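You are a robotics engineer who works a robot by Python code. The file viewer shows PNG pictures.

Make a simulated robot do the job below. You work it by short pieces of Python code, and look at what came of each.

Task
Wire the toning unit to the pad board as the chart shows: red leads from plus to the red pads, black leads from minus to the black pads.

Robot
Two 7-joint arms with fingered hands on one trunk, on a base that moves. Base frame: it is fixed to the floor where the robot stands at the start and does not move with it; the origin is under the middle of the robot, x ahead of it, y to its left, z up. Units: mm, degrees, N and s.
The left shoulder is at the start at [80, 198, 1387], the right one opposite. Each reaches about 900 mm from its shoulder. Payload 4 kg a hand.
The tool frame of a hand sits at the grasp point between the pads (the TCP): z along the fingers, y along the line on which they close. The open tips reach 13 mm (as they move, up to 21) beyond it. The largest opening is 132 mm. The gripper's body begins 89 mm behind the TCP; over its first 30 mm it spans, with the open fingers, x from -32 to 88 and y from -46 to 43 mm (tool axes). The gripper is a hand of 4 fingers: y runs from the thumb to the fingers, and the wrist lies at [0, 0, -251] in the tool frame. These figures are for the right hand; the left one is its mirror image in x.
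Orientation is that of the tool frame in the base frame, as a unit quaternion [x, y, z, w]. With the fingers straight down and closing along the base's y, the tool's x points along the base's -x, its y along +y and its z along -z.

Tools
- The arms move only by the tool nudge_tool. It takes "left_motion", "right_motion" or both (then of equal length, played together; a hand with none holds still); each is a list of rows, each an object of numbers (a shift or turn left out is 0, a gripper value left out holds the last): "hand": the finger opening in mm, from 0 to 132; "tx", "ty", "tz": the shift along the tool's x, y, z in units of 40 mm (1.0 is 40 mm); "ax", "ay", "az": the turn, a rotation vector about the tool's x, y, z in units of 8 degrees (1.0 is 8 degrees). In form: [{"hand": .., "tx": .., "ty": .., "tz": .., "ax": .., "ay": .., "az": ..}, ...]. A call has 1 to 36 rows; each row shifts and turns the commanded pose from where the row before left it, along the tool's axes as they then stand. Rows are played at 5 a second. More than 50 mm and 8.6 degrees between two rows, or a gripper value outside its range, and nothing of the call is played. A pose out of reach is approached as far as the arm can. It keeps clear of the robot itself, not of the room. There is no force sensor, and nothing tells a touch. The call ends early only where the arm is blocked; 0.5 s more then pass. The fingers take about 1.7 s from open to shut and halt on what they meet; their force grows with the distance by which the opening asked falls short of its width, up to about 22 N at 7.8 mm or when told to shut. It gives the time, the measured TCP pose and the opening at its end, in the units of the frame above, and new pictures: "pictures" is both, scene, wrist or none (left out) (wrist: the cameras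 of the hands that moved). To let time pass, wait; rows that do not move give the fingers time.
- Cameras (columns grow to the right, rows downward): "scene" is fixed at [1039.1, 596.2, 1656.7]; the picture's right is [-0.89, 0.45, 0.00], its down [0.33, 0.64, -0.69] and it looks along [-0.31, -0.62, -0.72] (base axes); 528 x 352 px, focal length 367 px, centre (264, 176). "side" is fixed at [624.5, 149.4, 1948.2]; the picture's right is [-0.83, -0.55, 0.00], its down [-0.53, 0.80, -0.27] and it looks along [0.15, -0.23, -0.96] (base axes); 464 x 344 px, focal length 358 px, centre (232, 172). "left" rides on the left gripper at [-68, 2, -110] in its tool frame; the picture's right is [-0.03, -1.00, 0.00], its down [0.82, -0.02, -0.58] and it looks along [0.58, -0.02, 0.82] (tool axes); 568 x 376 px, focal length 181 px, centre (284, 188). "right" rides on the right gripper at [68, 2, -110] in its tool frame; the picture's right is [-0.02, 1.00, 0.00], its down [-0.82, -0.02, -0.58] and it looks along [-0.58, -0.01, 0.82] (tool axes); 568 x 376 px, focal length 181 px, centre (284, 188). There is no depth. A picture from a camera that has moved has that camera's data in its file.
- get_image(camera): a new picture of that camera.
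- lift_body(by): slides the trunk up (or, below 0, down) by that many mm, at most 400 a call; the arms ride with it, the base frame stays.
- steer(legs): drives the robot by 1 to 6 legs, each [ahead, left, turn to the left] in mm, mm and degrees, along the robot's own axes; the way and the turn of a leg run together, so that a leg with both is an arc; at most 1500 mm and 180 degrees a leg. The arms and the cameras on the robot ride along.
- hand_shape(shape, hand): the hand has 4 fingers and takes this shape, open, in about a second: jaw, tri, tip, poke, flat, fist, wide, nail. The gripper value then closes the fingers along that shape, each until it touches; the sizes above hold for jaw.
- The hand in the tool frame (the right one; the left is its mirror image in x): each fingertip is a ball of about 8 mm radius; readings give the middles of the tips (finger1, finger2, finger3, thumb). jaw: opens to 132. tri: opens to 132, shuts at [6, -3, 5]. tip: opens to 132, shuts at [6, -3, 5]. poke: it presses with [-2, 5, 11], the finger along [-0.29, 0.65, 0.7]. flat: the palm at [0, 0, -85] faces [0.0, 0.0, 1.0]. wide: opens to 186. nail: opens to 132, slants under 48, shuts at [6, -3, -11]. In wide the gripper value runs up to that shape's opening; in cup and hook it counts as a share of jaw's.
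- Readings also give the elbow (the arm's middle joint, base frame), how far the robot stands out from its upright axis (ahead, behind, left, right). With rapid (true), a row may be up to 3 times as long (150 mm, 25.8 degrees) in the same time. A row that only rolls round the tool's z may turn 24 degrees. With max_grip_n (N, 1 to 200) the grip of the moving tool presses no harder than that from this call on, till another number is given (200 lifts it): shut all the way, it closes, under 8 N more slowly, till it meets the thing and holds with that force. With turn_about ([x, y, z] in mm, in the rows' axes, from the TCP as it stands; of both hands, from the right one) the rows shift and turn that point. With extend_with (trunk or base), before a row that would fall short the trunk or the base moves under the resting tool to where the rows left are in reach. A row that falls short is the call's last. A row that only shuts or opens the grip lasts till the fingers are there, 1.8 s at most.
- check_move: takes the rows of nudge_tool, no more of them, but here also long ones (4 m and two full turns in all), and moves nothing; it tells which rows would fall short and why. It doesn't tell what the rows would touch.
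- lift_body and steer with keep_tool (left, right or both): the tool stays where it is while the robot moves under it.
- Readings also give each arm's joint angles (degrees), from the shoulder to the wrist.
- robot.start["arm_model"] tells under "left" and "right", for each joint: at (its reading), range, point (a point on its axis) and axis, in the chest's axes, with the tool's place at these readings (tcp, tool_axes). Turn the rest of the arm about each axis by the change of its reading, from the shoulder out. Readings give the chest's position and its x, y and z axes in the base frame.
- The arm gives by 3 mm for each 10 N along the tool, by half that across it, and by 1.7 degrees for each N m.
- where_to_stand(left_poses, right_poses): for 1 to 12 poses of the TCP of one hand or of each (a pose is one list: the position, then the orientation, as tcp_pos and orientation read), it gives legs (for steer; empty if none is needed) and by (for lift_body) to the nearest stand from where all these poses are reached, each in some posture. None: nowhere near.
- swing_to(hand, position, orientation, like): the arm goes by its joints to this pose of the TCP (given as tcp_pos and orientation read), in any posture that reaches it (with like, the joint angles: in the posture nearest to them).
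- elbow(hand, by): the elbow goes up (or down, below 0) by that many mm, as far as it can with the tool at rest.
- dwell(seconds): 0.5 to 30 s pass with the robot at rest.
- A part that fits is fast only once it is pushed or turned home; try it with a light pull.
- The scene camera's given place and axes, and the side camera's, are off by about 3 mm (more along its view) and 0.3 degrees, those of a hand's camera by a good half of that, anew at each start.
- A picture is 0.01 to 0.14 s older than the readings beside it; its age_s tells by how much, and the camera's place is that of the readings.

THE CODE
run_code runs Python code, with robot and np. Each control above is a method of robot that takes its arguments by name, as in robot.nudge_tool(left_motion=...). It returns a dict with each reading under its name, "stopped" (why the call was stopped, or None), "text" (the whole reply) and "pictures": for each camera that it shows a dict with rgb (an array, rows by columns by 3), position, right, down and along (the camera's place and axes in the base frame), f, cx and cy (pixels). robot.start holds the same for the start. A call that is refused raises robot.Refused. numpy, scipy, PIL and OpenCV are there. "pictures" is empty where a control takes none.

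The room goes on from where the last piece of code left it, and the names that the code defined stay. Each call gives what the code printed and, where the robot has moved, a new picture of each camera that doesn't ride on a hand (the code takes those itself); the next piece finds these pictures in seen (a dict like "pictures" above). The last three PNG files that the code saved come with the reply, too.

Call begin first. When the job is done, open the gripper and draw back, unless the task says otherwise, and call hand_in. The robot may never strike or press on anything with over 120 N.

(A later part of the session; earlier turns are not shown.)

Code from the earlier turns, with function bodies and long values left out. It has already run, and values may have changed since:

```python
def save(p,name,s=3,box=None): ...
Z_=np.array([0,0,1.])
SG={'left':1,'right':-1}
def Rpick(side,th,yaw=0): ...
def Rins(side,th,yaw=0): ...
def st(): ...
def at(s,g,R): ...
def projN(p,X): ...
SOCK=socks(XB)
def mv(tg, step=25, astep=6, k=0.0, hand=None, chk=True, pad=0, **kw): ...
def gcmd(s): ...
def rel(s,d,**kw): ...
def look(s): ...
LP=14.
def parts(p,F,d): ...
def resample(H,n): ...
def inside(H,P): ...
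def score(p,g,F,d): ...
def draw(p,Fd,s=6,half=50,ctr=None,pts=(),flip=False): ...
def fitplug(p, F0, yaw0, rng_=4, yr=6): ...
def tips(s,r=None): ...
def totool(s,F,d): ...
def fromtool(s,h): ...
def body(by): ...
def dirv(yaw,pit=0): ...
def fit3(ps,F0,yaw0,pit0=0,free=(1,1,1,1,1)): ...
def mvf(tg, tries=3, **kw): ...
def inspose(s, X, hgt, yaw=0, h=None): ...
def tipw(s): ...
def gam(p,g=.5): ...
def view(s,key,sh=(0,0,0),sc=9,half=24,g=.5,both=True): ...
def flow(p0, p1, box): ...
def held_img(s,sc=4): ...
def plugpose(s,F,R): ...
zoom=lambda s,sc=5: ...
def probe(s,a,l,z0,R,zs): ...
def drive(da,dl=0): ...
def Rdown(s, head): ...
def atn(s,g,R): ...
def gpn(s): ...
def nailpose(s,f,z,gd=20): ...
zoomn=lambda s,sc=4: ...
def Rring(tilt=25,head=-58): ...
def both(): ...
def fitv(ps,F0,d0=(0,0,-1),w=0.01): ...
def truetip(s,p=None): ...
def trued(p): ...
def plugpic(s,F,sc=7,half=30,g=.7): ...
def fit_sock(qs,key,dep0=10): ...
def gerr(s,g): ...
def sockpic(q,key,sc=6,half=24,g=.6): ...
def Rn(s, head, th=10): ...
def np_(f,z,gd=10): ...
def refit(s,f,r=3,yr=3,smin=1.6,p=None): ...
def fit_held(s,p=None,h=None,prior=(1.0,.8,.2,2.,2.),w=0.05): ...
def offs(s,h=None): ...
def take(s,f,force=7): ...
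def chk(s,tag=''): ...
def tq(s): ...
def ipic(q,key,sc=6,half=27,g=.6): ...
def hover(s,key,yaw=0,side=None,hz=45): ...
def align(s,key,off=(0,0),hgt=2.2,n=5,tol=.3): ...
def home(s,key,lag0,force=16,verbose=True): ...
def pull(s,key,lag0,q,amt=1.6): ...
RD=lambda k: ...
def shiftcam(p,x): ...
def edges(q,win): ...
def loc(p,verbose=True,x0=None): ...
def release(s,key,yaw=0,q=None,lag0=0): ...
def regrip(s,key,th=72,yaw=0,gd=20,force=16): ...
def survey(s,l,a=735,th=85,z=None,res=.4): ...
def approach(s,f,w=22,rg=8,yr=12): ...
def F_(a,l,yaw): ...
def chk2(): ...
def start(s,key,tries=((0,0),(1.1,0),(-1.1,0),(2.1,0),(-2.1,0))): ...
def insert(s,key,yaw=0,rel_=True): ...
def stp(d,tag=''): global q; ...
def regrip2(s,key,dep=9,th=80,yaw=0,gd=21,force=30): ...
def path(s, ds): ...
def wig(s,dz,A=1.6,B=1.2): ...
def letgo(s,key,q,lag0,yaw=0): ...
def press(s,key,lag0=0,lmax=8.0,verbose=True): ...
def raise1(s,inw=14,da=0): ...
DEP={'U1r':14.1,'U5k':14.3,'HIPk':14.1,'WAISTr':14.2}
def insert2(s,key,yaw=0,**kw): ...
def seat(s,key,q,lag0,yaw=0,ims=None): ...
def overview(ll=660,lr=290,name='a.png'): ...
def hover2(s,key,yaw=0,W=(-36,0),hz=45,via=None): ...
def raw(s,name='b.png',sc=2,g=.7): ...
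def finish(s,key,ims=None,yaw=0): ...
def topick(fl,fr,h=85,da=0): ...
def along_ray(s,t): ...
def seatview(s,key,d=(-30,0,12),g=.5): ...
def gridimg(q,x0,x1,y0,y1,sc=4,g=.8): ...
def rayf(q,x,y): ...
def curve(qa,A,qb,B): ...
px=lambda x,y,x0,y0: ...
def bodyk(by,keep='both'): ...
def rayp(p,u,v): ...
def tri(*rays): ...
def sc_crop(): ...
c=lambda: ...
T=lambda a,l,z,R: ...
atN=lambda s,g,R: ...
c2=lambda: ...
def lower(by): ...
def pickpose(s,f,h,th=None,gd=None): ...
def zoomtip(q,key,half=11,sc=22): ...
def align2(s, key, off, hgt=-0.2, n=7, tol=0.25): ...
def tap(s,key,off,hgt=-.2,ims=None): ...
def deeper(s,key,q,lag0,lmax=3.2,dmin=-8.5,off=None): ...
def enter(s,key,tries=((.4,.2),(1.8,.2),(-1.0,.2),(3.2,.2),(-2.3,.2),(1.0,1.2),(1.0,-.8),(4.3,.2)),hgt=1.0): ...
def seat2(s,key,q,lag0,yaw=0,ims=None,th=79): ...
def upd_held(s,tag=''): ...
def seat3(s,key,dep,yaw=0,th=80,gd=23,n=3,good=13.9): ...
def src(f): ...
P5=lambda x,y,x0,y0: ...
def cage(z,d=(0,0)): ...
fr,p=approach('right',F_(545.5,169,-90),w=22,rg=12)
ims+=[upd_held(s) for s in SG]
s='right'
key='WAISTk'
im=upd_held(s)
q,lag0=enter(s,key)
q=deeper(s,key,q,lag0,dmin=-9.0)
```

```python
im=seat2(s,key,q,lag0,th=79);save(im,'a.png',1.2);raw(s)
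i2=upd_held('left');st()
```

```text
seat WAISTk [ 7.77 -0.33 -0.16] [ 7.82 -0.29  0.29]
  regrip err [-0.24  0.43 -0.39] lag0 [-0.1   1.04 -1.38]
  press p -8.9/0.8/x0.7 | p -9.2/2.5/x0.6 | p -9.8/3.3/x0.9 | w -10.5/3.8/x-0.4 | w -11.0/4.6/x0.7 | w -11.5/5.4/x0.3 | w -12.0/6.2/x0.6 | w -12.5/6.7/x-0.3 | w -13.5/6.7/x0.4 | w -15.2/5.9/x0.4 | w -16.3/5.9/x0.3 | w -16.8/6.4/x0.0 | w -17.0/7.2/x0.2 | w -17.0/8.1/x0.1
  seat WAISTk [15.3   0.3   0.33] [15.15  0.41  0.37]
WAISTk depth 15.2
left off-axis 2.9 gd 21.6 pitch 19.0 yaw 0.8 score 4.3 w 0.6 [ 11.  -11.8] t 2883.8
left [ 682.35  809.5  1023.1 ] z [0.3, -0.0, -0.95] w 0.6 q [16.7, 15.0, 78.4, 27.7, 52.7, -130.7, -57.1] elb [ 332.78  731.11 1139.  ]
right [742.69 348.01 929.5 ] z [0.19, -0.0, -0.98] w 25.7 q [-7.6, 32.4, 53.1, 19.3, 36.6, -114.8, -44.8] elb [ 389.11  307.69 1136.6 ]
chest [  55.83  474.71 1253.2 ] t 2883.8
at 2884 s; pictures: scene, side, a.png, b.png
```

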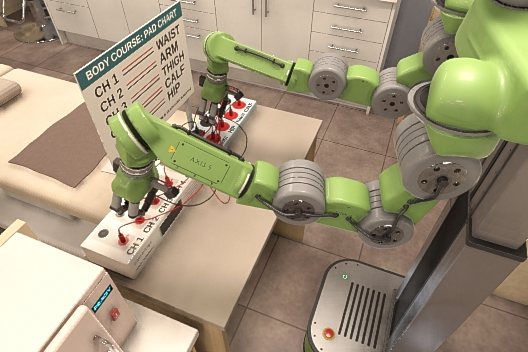

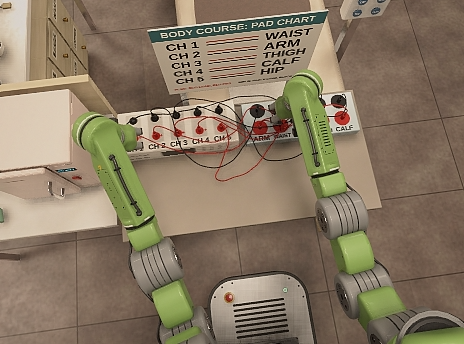

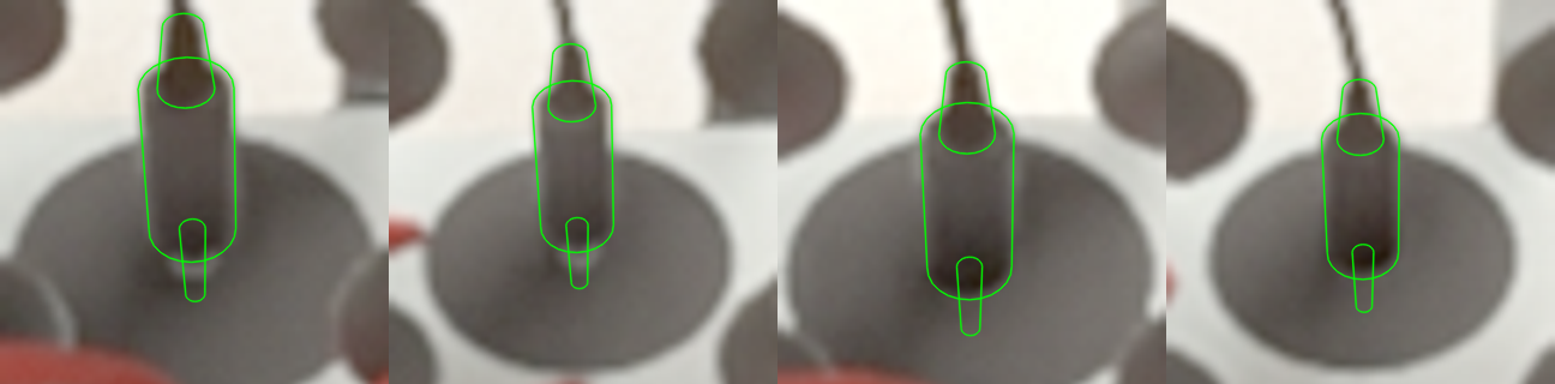

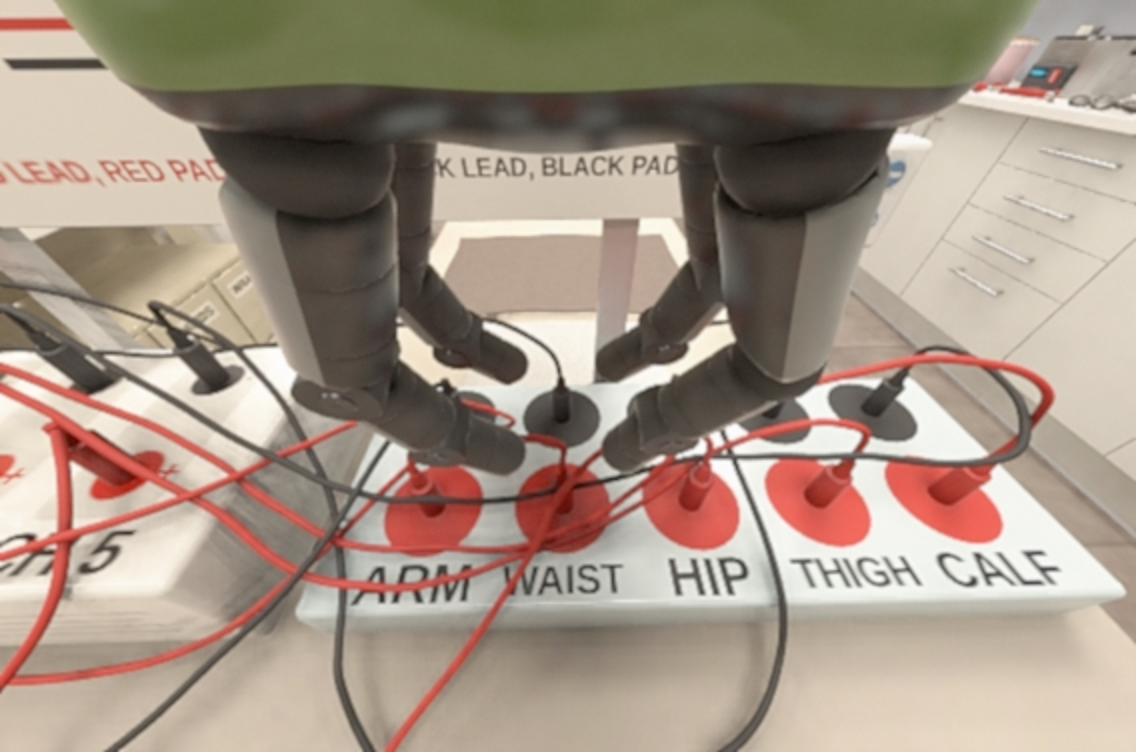

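```python
rel('right',[4,0,50],step=9);raw('right','c.png')
mvf({'right':at('right',[690,280,1000],Rins('right',75))},step=18,k=.3)
s='left';key='U1k'
mvf({s:inspose(s,SOCK[key]+[-25,0,0],105)},step=12,astep=5,k=.3)
im=upd_held(s);raw(s,'a.png')
mvf({s:inspose(s,SOCK[key]+[5,0,0],70)},step=12,astep=5,k=.3)
qb=tq(s);raw(s,'b.png');st()
```

```text
left off-axis 3.2 gd 21.6 pitch 19.3 yaw 0.6 score 3.9 w 0.6 [ 11.  -11.8] t 2889.8
left [796.46 827.97 978.1 ] z [0.32, 0.01, -0.95] w 0.6 q [15.3, 48.2, 38.4, 19.6, 38.1, -106.2, -71.2] elb [ 418.39  748.65 1167.6 ]
right [670.14 279.64 999.4 ] z [0.26, 0.01, -0.97] w 25.7 q [-0.5, 6.1, 86.0, 26.6, 47.5, -130.4, -42.3] elb [ 316.78  276.76 1130.3 ]
chest [  56.73  475.13 1254.3 ] t 2891.3
at 2891 s; pictures: scene, side, c.png, a.png, b.png
```

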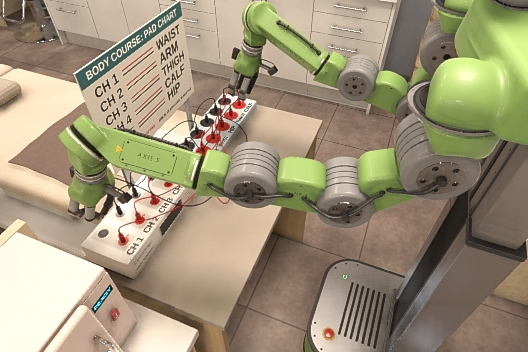

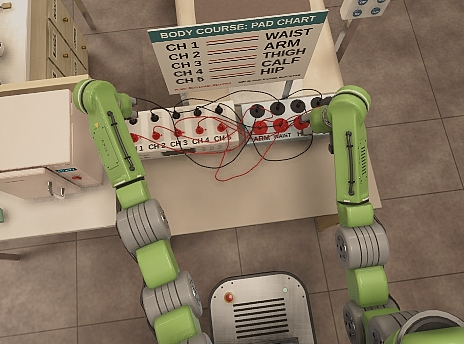

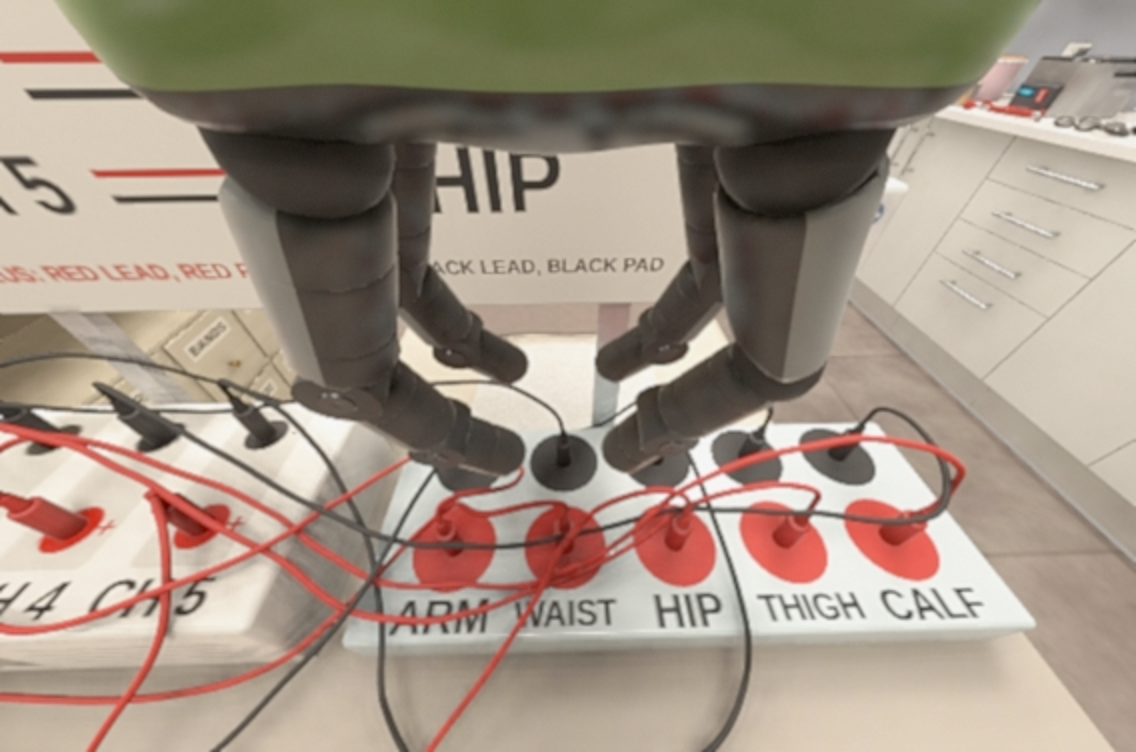

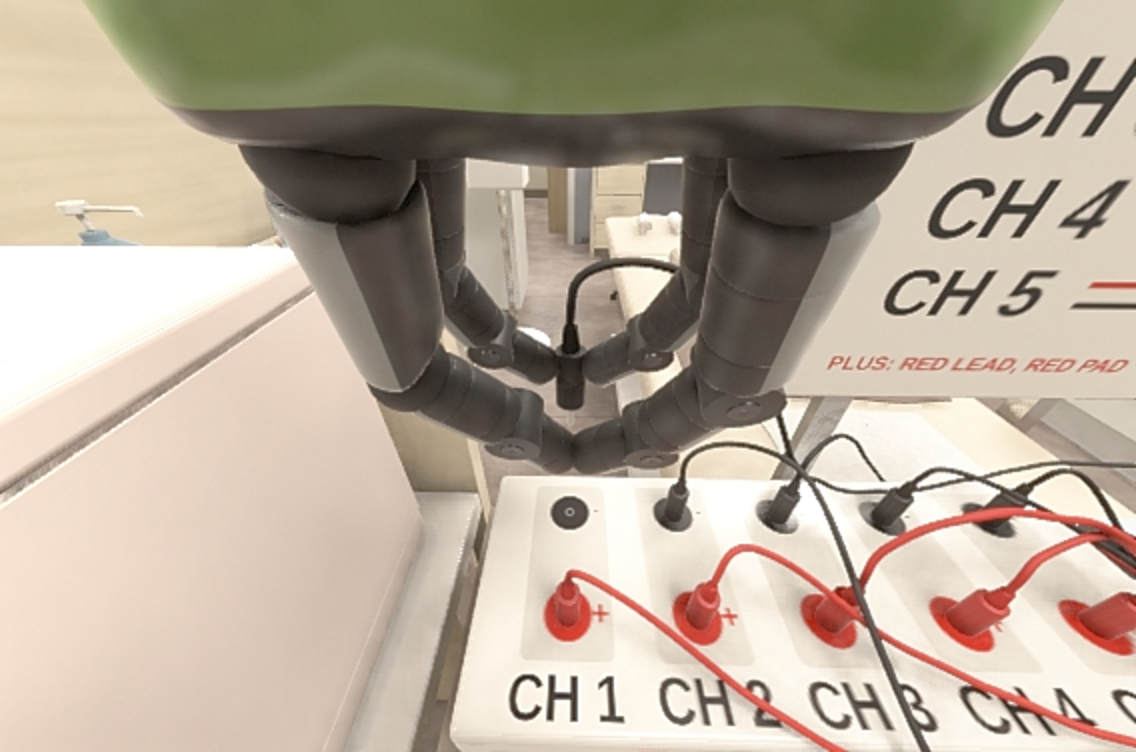

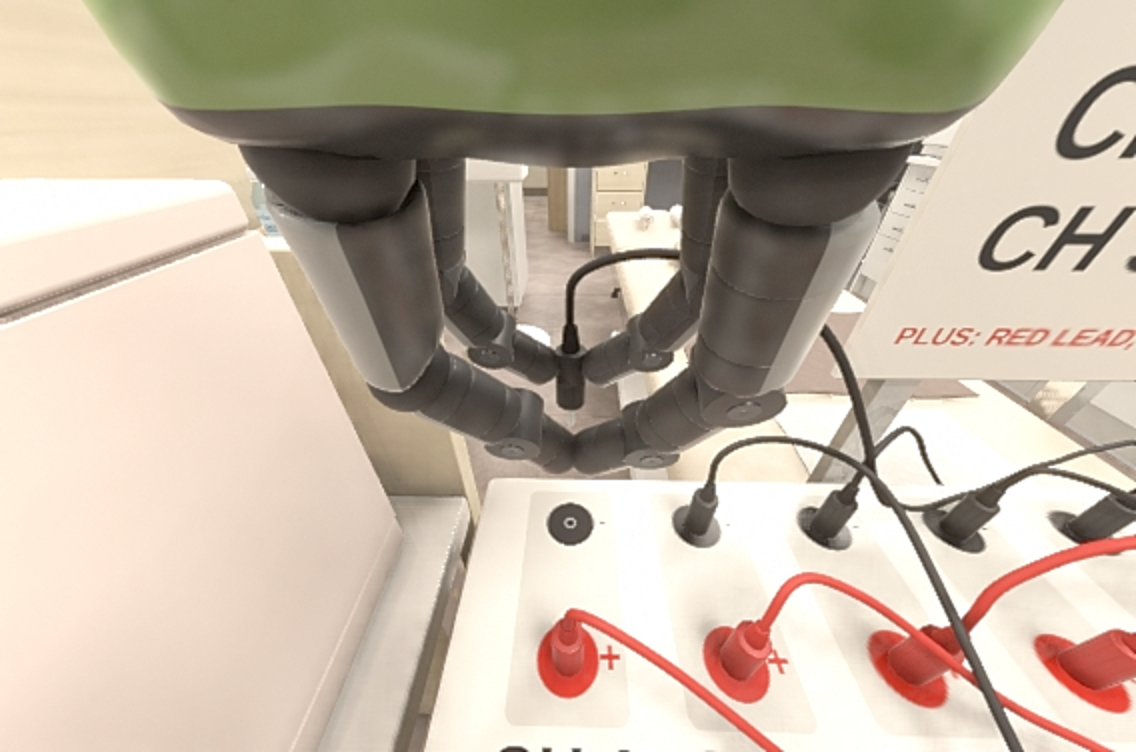

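```python
body(-25)
mv({s:inspose(s,SOCK[key]+[3,0,0],28)},step=9)
im=upd_held(s)
mv({s:inspose(s,SOCK[key]+[0,0,0],7)},step=5)
raw(s);st()
q,lag0=enter(s,key)
q=deeper(s,key,q,lag0,dmin=-9.0)
save(ipic(q,key),'a.png',1.5);raw(s)
```

```text
left off-axis 3.3 gd 21.6 pitch 19.5 yaw 0.7 score 4.1 w 0.6 [ 11.  -11.8] t 2893.0
left [791.78 828.99 917.3 ] z [0.34, 0.02, -0.94] w 0.6 q [15.3, 43.2, 37.8, 22.6, 35.6, -101.2, -73.3] elb [ 409.41  742.14 1119.3 ]
right [669.54 279.1  974.5 ] z [0.26, 0.01, -0.97] w 25.7 q [-0.5, 5.9, 85.2, 27.7, 47.5, -130.4, -42.4] elb [ 314.37  274.61 1106.  ]
chest [  55.89  474.93 1231.5 ] t 2894.6
  aligned2 [0.36 0.77 1.34] lag [1.79 0.9  1.56] 6
  in (0.4, 0.2) 0.6 0.9 -0.3/-0.3 | -0.1 0.6 -1.5/-0.2 | 0.7 0.7 -2.4/0.2 | 0.4 0.6 -3.3/0.5 | 0.4 0.4 -4.1/1.1
  in hand now off-axis 4.0 gd 21.7 pitch 18.0 yaw 1.3 [ 0.7 -0.1 -0.  -0.6  1.5]
  deeper -5.2/1.2/g23 | -5.9/1.6/g23 | -6.3/2.4/g23 | -8.9/1.1/g23 | -9.2/1.9/g23
at 2903 s; pictures: scene, side, a.png, b.png
```

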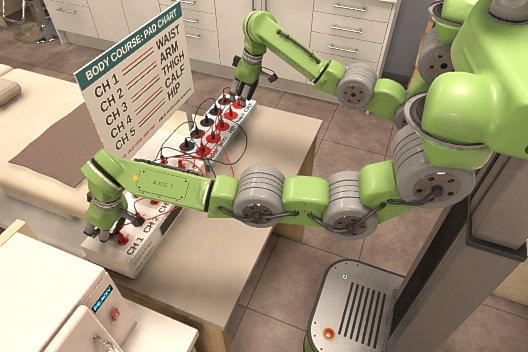

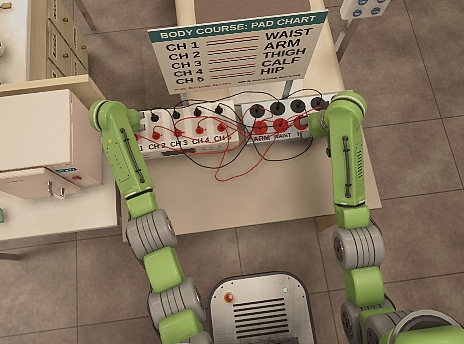

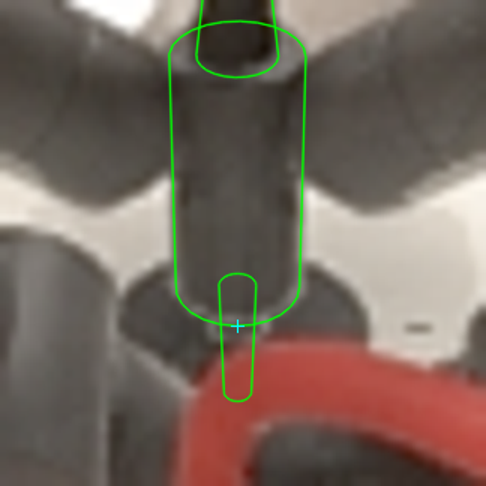

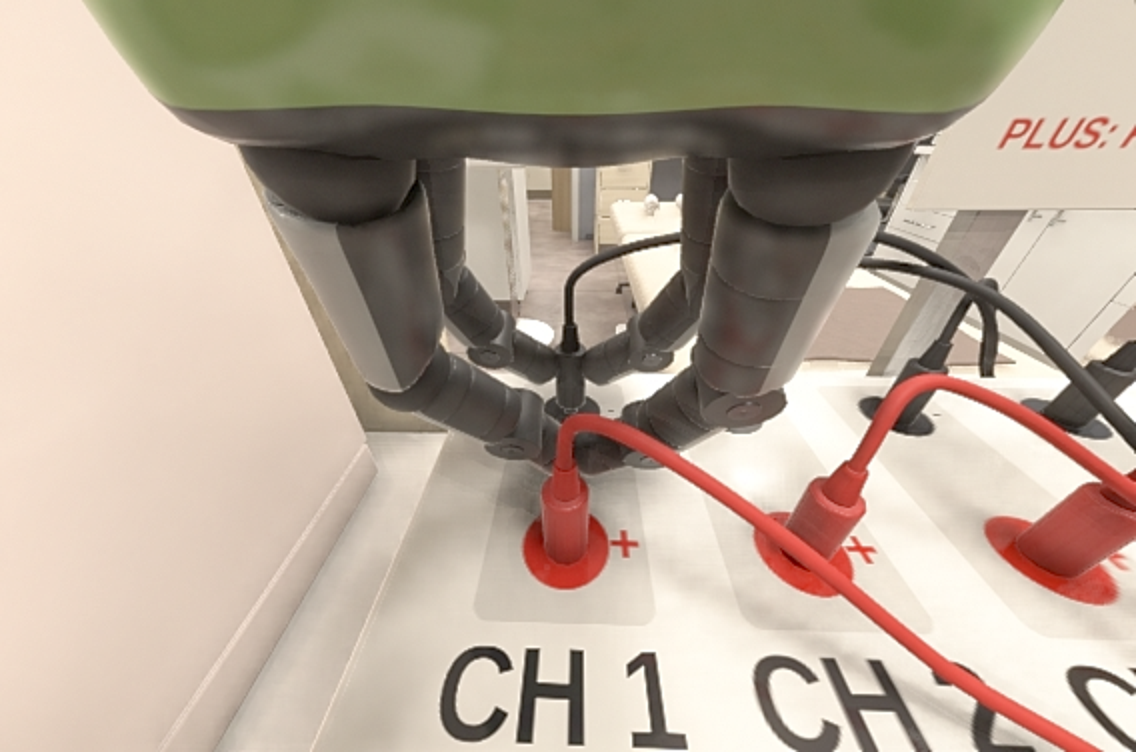

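```python
im=seat2(s,key,q,lag0,th=77);save(im,'a.png',1.2);raw(s);st();print(DEP)
```

```text
seat U1k [ 6.78 -0.04 -2.24] [ 6.57 -0.15 -3.47]
  regrip err [ 0.06  0.27 -0.45] lag0 [ 1.66 -0.13  1.33]
  press p -7.3/1.3/x0.8 | p -8.1/2.4/x0.4 | p -8.7/3.3/x1.4 | w -9.3/3.9/x0.8 | w -9.9/4.6/x1.2 | w -10.3/5.5/x1.1 | w -11.8/5.1/x1.1 | w -13.4/4.7/x1.1 | w -14.5/4.9/x1.0 | w -14.8/5.9/x1.6 | w -15.0/6.7/x1.4
  seat U1k [14.17 -0.3  -0.35] [14.46 -0.32 -0.25]
U1k depth 14.3
left [742.91 828.41 970.1 ] z [0.23, -0.0, -0.97] w 24.9 q [16.2, 39.4, 53.0, 18.3, 45.0, -120.9, -63.4] elb [ 394.51  745.42 1144.1 ]
right [669.61 280.1  974.9 ] z [0.26, 0.01, -0.97] w 25.7 q [-0.5, 6.2, 85.4, 27.3, 47.7, -130.8, -42.1] elb [ 316.59  277.46 1104.6 ]
chest [  55.85  474.43 1229.9 ] t 2938.9
{'U1r': 14.1, 'U5k': 14.3, 'HIPk': 14.1, 'WAISTr': 14.2, 'CALFr': 13.8, 'U4r': 15.0, 'THIGHr': 15.1, 'U3r': 14.9, 'HIPr': 14.8, 'U5r': 14.0, 'ARMr': 14.2, 'U2r': 14.7, 'CALFk': 14.8, 'U4k': 13.4, 'THIGHk': 14.0, 'U3k': 13.9, 'ARMk': 14.6, 'U2k': 14.4, 'WAISTk': 15.2, 'U1k': 14.3}
at 2939 s; pictures: scene, side, a.png, b.png
```

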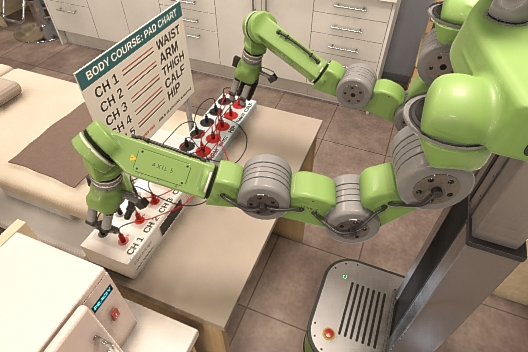

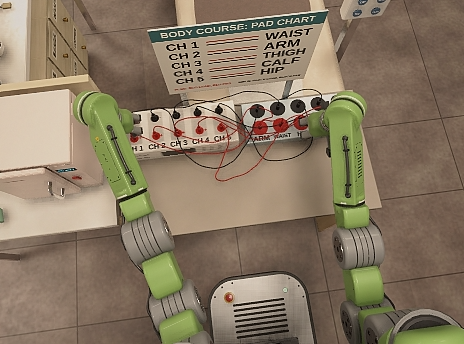

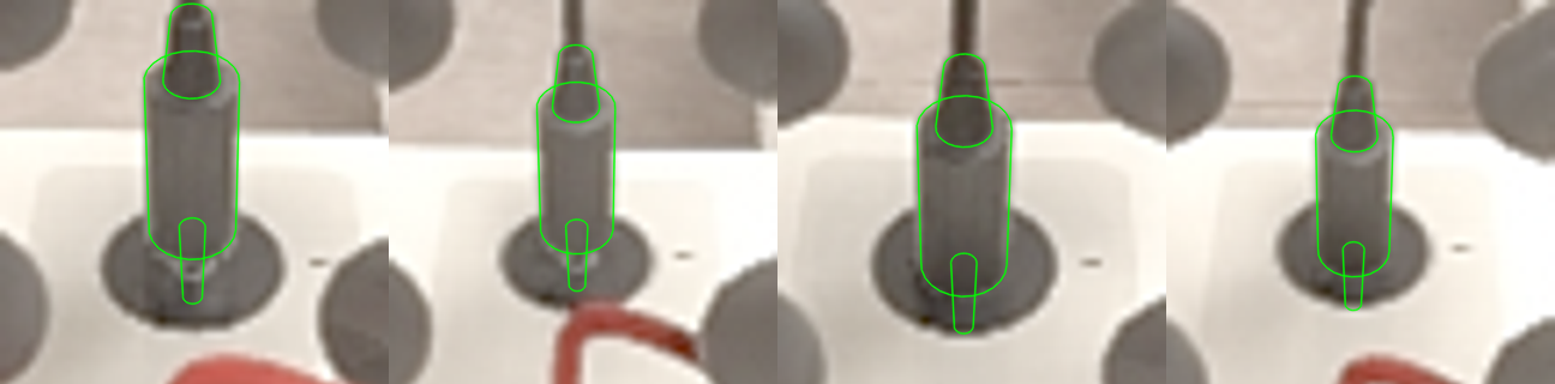

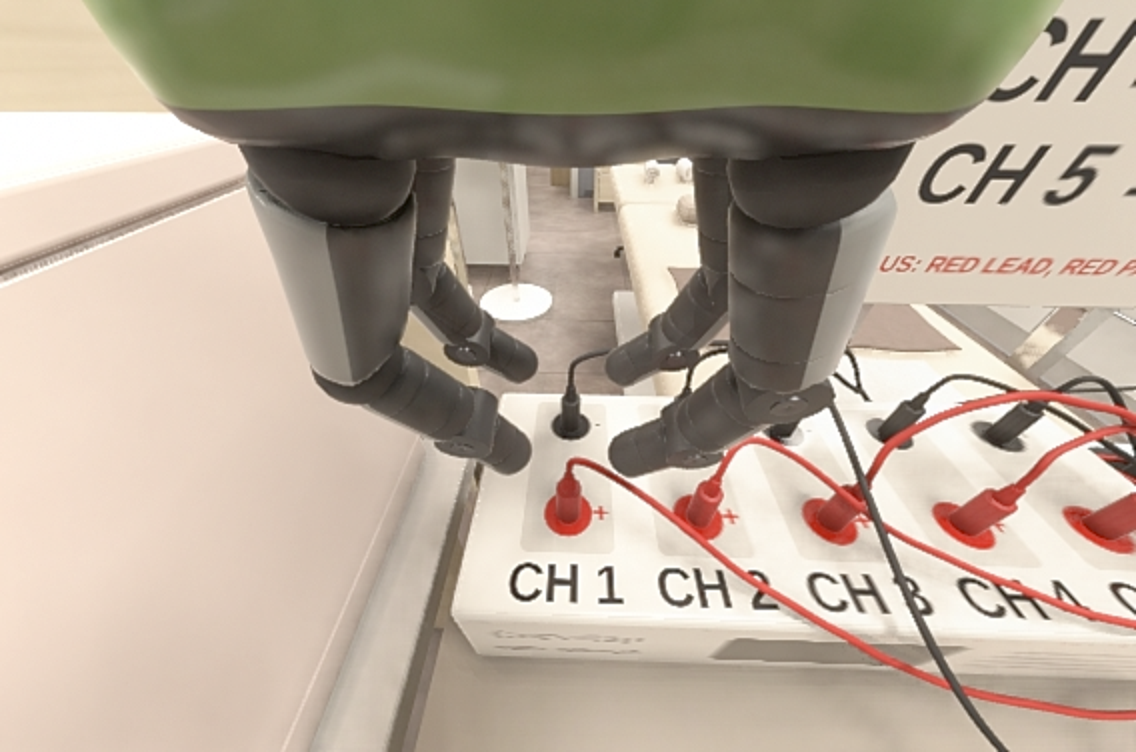

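```python
rel('left',[0,0,25],step=10)
body(25)
mvf({'left':at('left',[750,829,1000],Rins('left',72)),'right':at('right',[750,419,975],Rins('right',72))},step=18,k=.3,hand=70)
VW={'left':[],'right':[]}
LL=[829,759,689,619,560];LRr=[419,349,279,209,139]
for i in range(5):
    mvf({'left':at('left',[750,LL[i],1000],Rins('left',72)),'right':at('right',[750,LRr[i],965 if i else 975],Rins('right',72))},step=16,k=.3)
    for s in SG:
        try: VW[s].append(tq(s))
        except Exception as e: print(s,i,e);VW[s].append(None)
cols={'left':['U1','U2','U3','U4','U5'],'right':['ARM','WAIST','HIP','THIGH','CALF']}
def sheet(VW,c):
    rows=[]
    for s in SG:
        ims=[]
        for i,nm in enumerate(cols[s]):
            key=nm+c;q=VW[s][i]
            if q is None: ims.append(np.zeros((308,308,3),np.uint8));continue
            x,Fd=fit_sock([q],key);qs=[v for v in VW[s][max(0,i-1):i+2] if v is not None];x2,_=fit_sock(qs,key)
            print(key,'was',DEP[key],'one view',x.round(1),'three views',x2.round(1))
            ims.append(draw(gam(q,.55),[Fd],7,22,ctr=projN(q,SOCK[key]+Z_*14),flip=True))
        rows.append(np.hstack(ims))
    return np.vstack(rows)
save(sheet(VW,'k'),'a.png',1);save(sheet(VW,'r'),'b.png',1);st()
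```

```text
U1k was 14.3 one view [13.7 -0.5 -2.8] three views [15.  -0.6  0.9]
U2k was 14.4 one view [14.3  0.  -0.5] three views [14.4  0.1 -0.3]
U3k was 13.9 one view [13.7  0.6 -0.2] three views [14.2  0.2 -0.3]
U4k was 13.4 one view [13.2  0.5  0. ] three views [14.6  0.3  0.5]
U5k was 14.3 one view [14.9  0.2 -0.5] three views [15.2  0.1 -0.5]
ARMk was 14.6 one view [13.7  0.2 -1.6] three views [13.6  0.9 -1.8]
WAISTk was 15.2 one view [13.6 -0.5 -2. ] three views [14.4 -0.1 -0.2]
HIPk was 14.1 one view [13.   2.  -0.9] three views [14.2  0.6 -1.3]
THIGHk was 14.0 one view [13.6  0.2 -2.3] three views [13.5  0.6 -1.5]
CALFk was 14.8 one view [14.3 -0.6 -0.7] three views [14.3 -0.5 -0.5]
U1r was 14.1 one view [14.3  0.1 -0.1] three views [14.4  0.  -0.1]
U2r was 14.7 one view [14.2 -0.   0.1] three views [14.3  0.   0.1]
U3r was 14.9 one view [14.2 -0.3  0. ] three views [14.5  0.   0.2]
U4r was 15.0 one view [14.5 -0.3  0.3] three views [14.5 -0.   0.1]
U5r was 14.0 one view [13.6  0.1 -0.6] three views [14.2  0.2  0. ]
ARMr was 14.2 one view [ 4.6 -1.9 -1.5] three views [12.8 -0.2 -0. ]
WAISTr was 14.2 one view [13.   1.5 -0.9] three views [13.2  1.   0.5]
HIPr was 14.8 one view [13.2  0.5 -2.8] three views [13.6 -1.5  3.8]
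THIGHr was 15.1 one view [13.5  3.2  1.5] three views [13.6 -0.4  2.2]
CALFr was 13.8 one view [14.1  0.6  0.1] three views [13.7  0.9  0.3]
left [731.52 558.47 997.6 ] z [0.32, 0.01, -0.95] w 69.2 q [-11.9, 24.4, 69.2, 20.8, 36.1, -118.5, -38.8] elb [ 365.15  622.02 1147.2 ]
right [731.97 137.52 965.  ] z [0.31, -0.0, -0.95] w 68.7 q [14.4, 24.2, 62.7, 24.8, 42.8, -115.2, -65.3] elb [ 364.27  214.94 1127.4 ]
chest [  56.2   472.54 1252.6 ] t 2951.4
at 2951 s; pictures: scene, side, a.png, b.png
```

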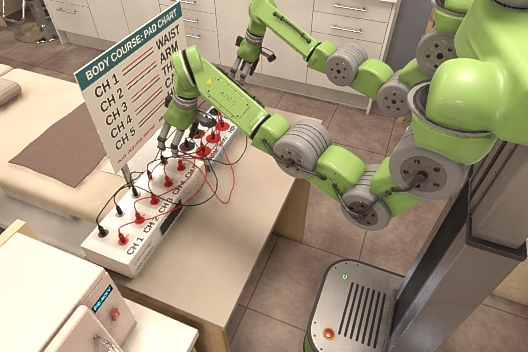

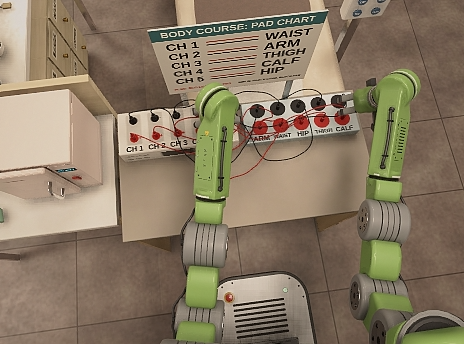

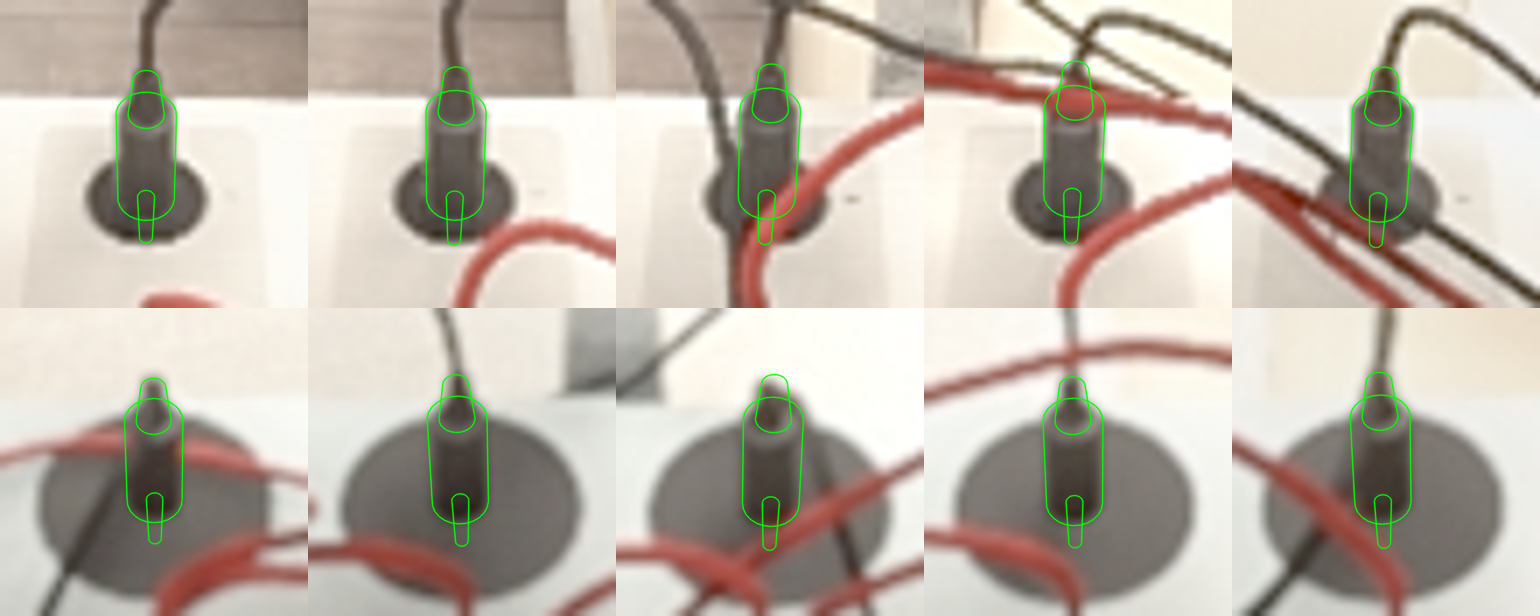

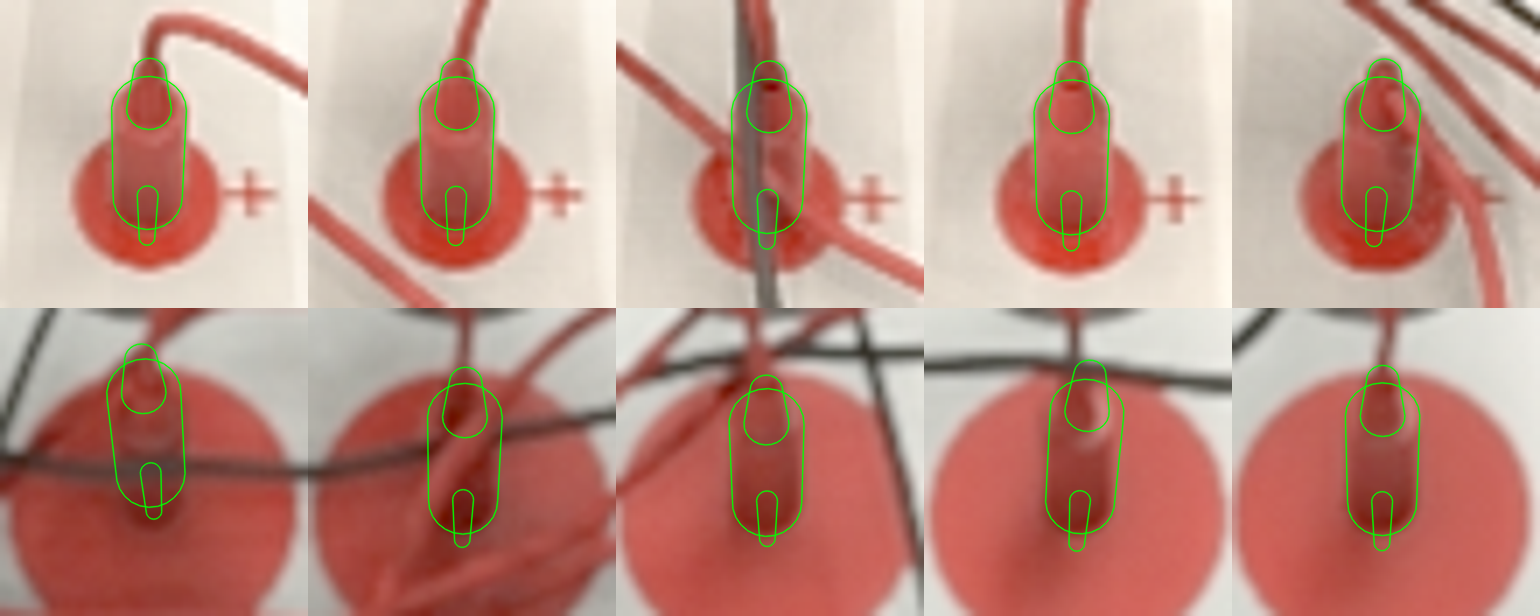

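```python
mvf({'left':at('left',[700,700,1010],Rins('left',72))},step=18,k=.3)
s='right';V2=[]
mvf({s:at(s,[770,139,985],Rins(s,48))},step=14,astep=5,k=.3,hand=100)
for l in [139,174,209,244,279,314,349,384,419]:
    mvf({s:at(s,[772,l,978 if l<400 else 985],Rins(s,48))},step=16,k=.3)
    try: V2.append((l,tq(s)))
    except Exception as e: print(l,e)
raw(s,'c.png')
def nom(key,d=14.3): return SOCK[key]+Z_*(LP-d),-Z_
for c,nmf in (('r','a.png'),('k','b.png')):
    r1=[];r2=[]
    for nm in cols['right']:
        key=nm+c;vs=[q for l,q in V2 if abs(l-SOCK[key][1])<75];q=min(V2,key=lambda v:abs(v[0]-SOCK[key][1]))[1]
        x,Fd=fit_sock(vs,key);print(key,DEP[key],x.round(1),len(vs),[round(fit_sock([v],key)[0][0],1) for v in vs])
        ctr=projN(q,SOCK[key]+Z_*16)
        r1.append(draw(gam(q,.7),[],6,26,ctr=ctr,flip=True));r2.append(draw(gam(q,.7),[nom(key)],6,26,ctr=ctr,flip=True))
    save(np.vstack([np.hstack(r1),np.hstack(r2)]),nmf,1)
st()
```

```text
ARMr 14.2 [13.2  0.1 -0.7] 3 [np.float64(12.4), np.float64(13.1), np.float64(13.4)]
WAISTr 14.2 [14.  -0.1 -0.3] 5 [np.float64(14.1), np.float64(13.8), np.float64(12.9), np.float64(13.9), np.float64(14.2)]
HIPr 14.8 [14.3 -0.1 -0.5] 5 [np.float64(13.0), np.float64(13.7), np.float64(14.0), np.float64(14.5), np.float64(14.4)]
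THIGHr 15.1 [14.2 -0.  -0.4] 5 [np.float64(13.1), np.float64(13.5), np.float64(13.8), np.float64(14.2), np.float64(14.1)]
CALFr 13.8 [14.1  0.3 -0.6] 3 [np.float64(14.0), np.float64(14.0), np.float64(14.2)]
ARMk 14.6 [13.9  0.5 -1. ] 3 [np.float64(12.8), np.float64(15.3), np.float64(13.3)]
WAISTk 15.2 [14.3  0.  -0.6] 5 [np.float64(15.9), np.float64(14.2), np.float64(13.6), np.float64(13.7), np.float64(14.6)]
HIPk 14.1 [13.9  0.2 -1.1] 5 [np.float64(14.4), np.float64(13.3), np.float64(13.1), np.float64(14.3), np.float64(13.2)]
THIGHk 14.0 [14.2 -0.  -0.4] 5 [np.float64(13.0), np.float64(13.9), np.float64(13.6), np.float64(14.2), np.float64(14.1)]
CALFk 14.8 [13.6 -0.5 -1.7] 3 [np.float64(13.6), np.float64(14.1), np.float64(14.2)]
left [ 682.67  701.64 1008.8 ] z [0.31, -0.0, -0.95] w 69.2 q [4.0, 7.1, 85.1, 27.7, 46.6, -127.4, -47.9] elb [ 316.53  682.7  1128.1 ]
right [756.01 418.06 975.9 ] z [0.67, 0.0, -0.74] w 98.2 q [-17.6, 4.7, 66.4, 44.7, 14.7, -89.5, -47.8] elb [ 307.22  332.38 1065.6 ]
chest [  54.75  474.99 1252.1 ] t 2965.3
at 2965 s; pictures: scene, side, c.png, a.png, b.png
```

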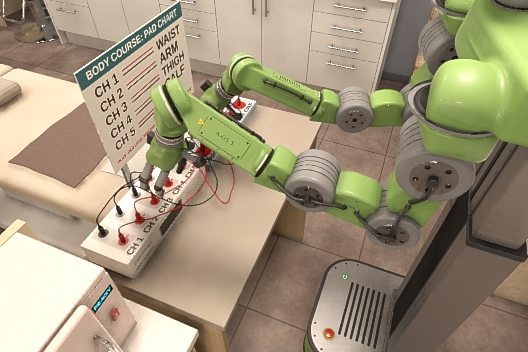

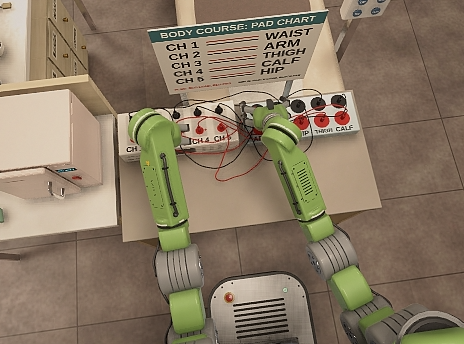

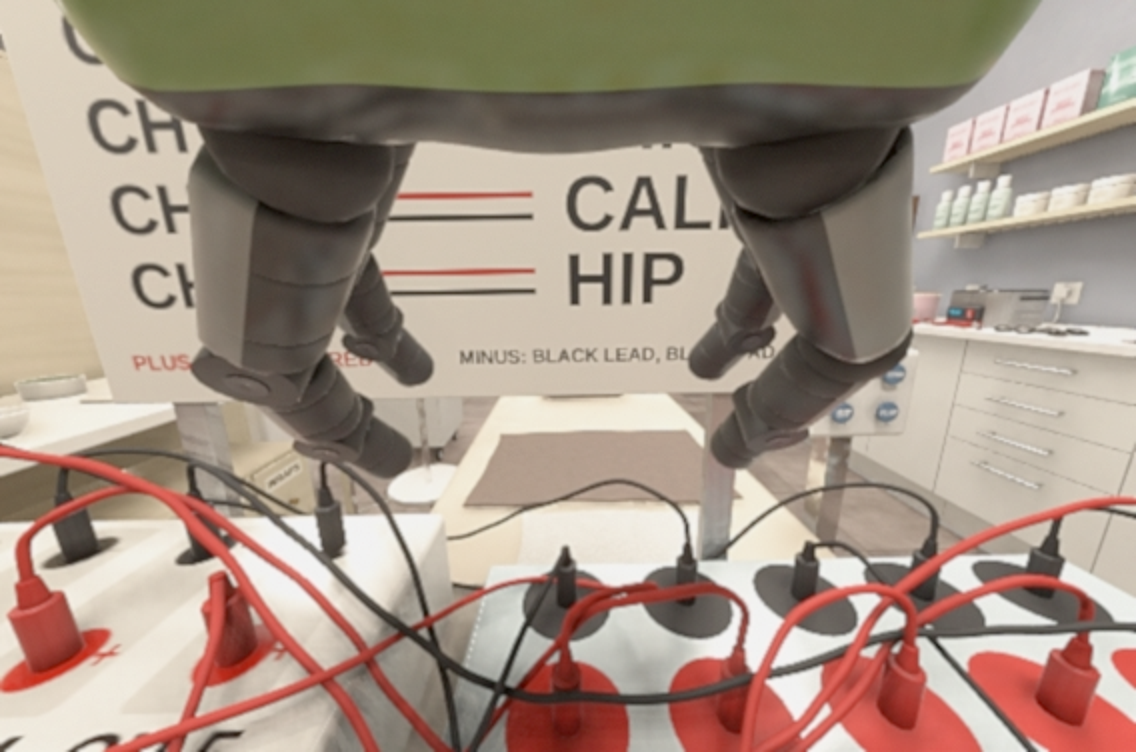

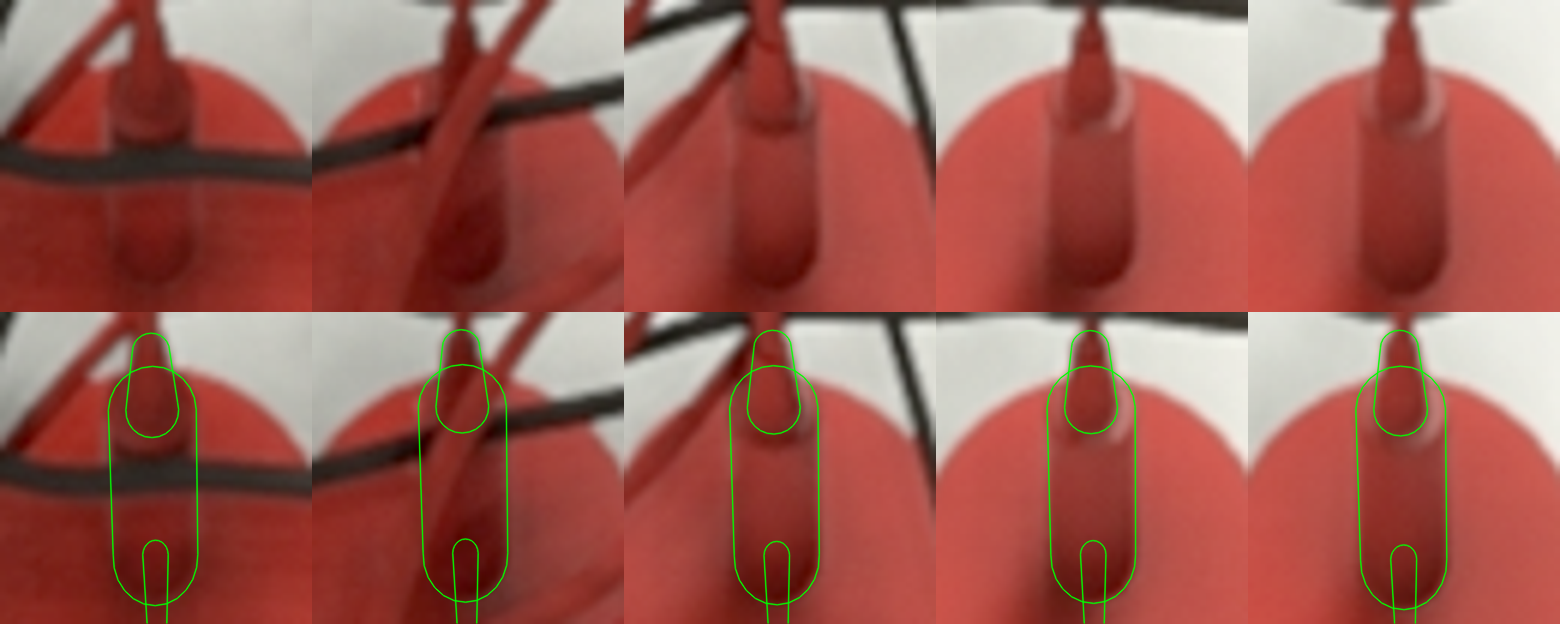

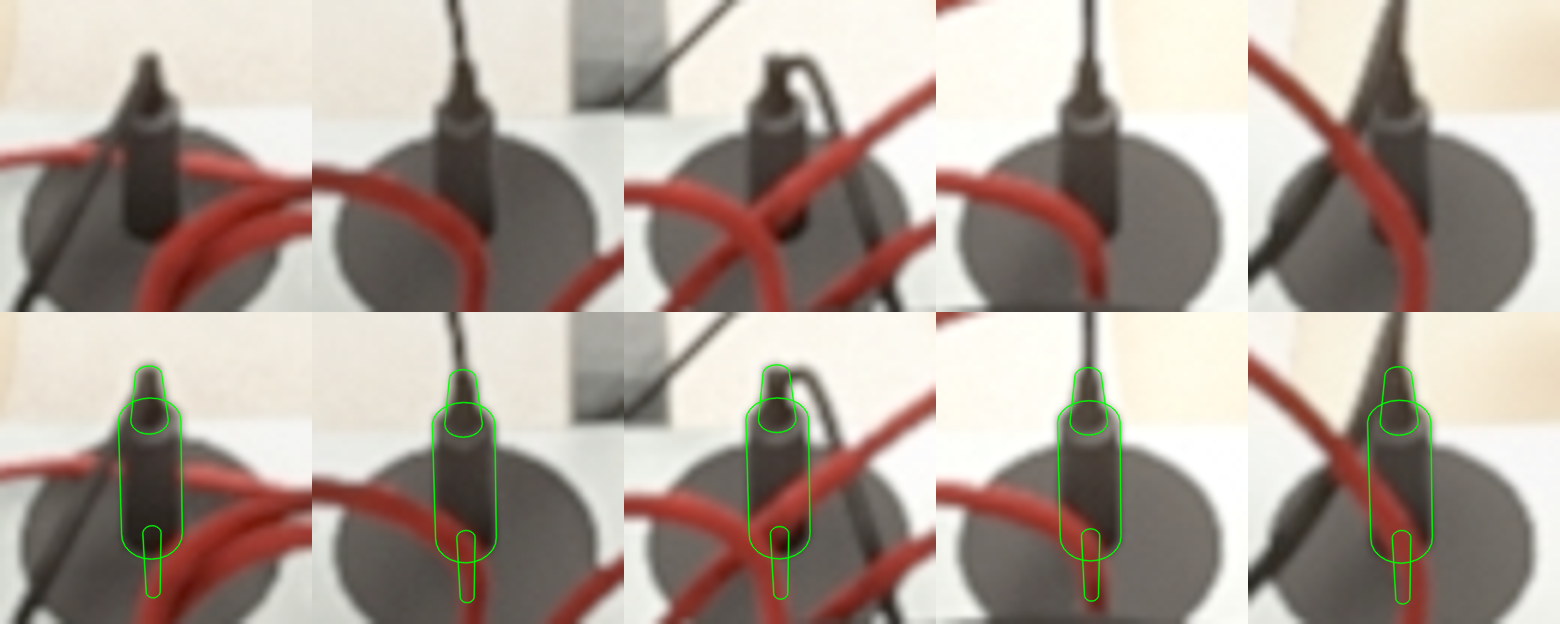

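```python
mvf({'right':at('right',[720,330,1000],Rins('right',55))},step=16,k=.3)
mvf({'right':at('right',[660,130,1000],Rins('right',70))},step=20,k=.3)
s='left';V3=[]
mvf({s:at(s,[740,560,1020],Rins(s,55))},step=18,astep=5,k=.3,hand=80)
for l in [470,445,419,390,360]:
    mvf({s:at(s,[772,l,985 if l<450 else 995],Rins(s,50))},step=16,k=.3)
    try: V3.append((l,tq(s)))
    except Exception as e: print(l,e)
r1=[];r2=[]
for key in ('ARMr','WAISTr','ARMk','WAISTk'):
    vs=[q for l,q in V3];x,Fd=fit_sock(vs,key);print(key,DEP[key],x.round(1),[float(round(fit_sock([v],key)[0][0],1)) for v in vs])
for l,q in V3:
    ctr=projN(q,SOCK['ARMr']+Z_*16)
    r1.append(draw(gam(q,.8),[],6,26,ctr=ctr,flip=True));r2.append(draw(gam(q,.8),[nom('ARMr')],6,26,ctr=ctr,flip=True))
save(np.vstack([np.hstack(r1),np.hstack(r2)]),'a.png',1);raw(s);st()
```

```text
ARMr 14.2 [13.4 -0.3  0.3] [14.0, 13.5, 13.6, 13.3, 13.1]
WAISTr 14.2 [14.4  0.5  0.6] [15.2, 14.6, 14.2, 14.5, 14.1]
ARMk 14.6 [14.  0. -0.] [13.6, 14.0, 13.7, 14.3, 14.7]
WAISTk 15.2 [14.6  0.4  0.6] [14.7, 14.8, 14.0, 14.3, 14.8]
left [754.67 360.26 976.3 ] z [0.64, 0.01, -0.77] w 80.2 q [-33.9, 28.2, 53.2, 25.8, 3.4, -87.6, -30.3] elb [ 339.15  529.47 1115.  ]
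right [640.33 127.07 997.7 ] z [0.34, -0.0, -0.94] w 98.2 q [18.9, -1.3, 86.8, 36.1, 52.5, -128.4, -60.6] elb [ 291.43  218.5  1109.2 ]
chest [  55.68  471.79 1252.1 ] t 2977.2
at 2977 s; pictures: scene, side, a.png, b.png
```

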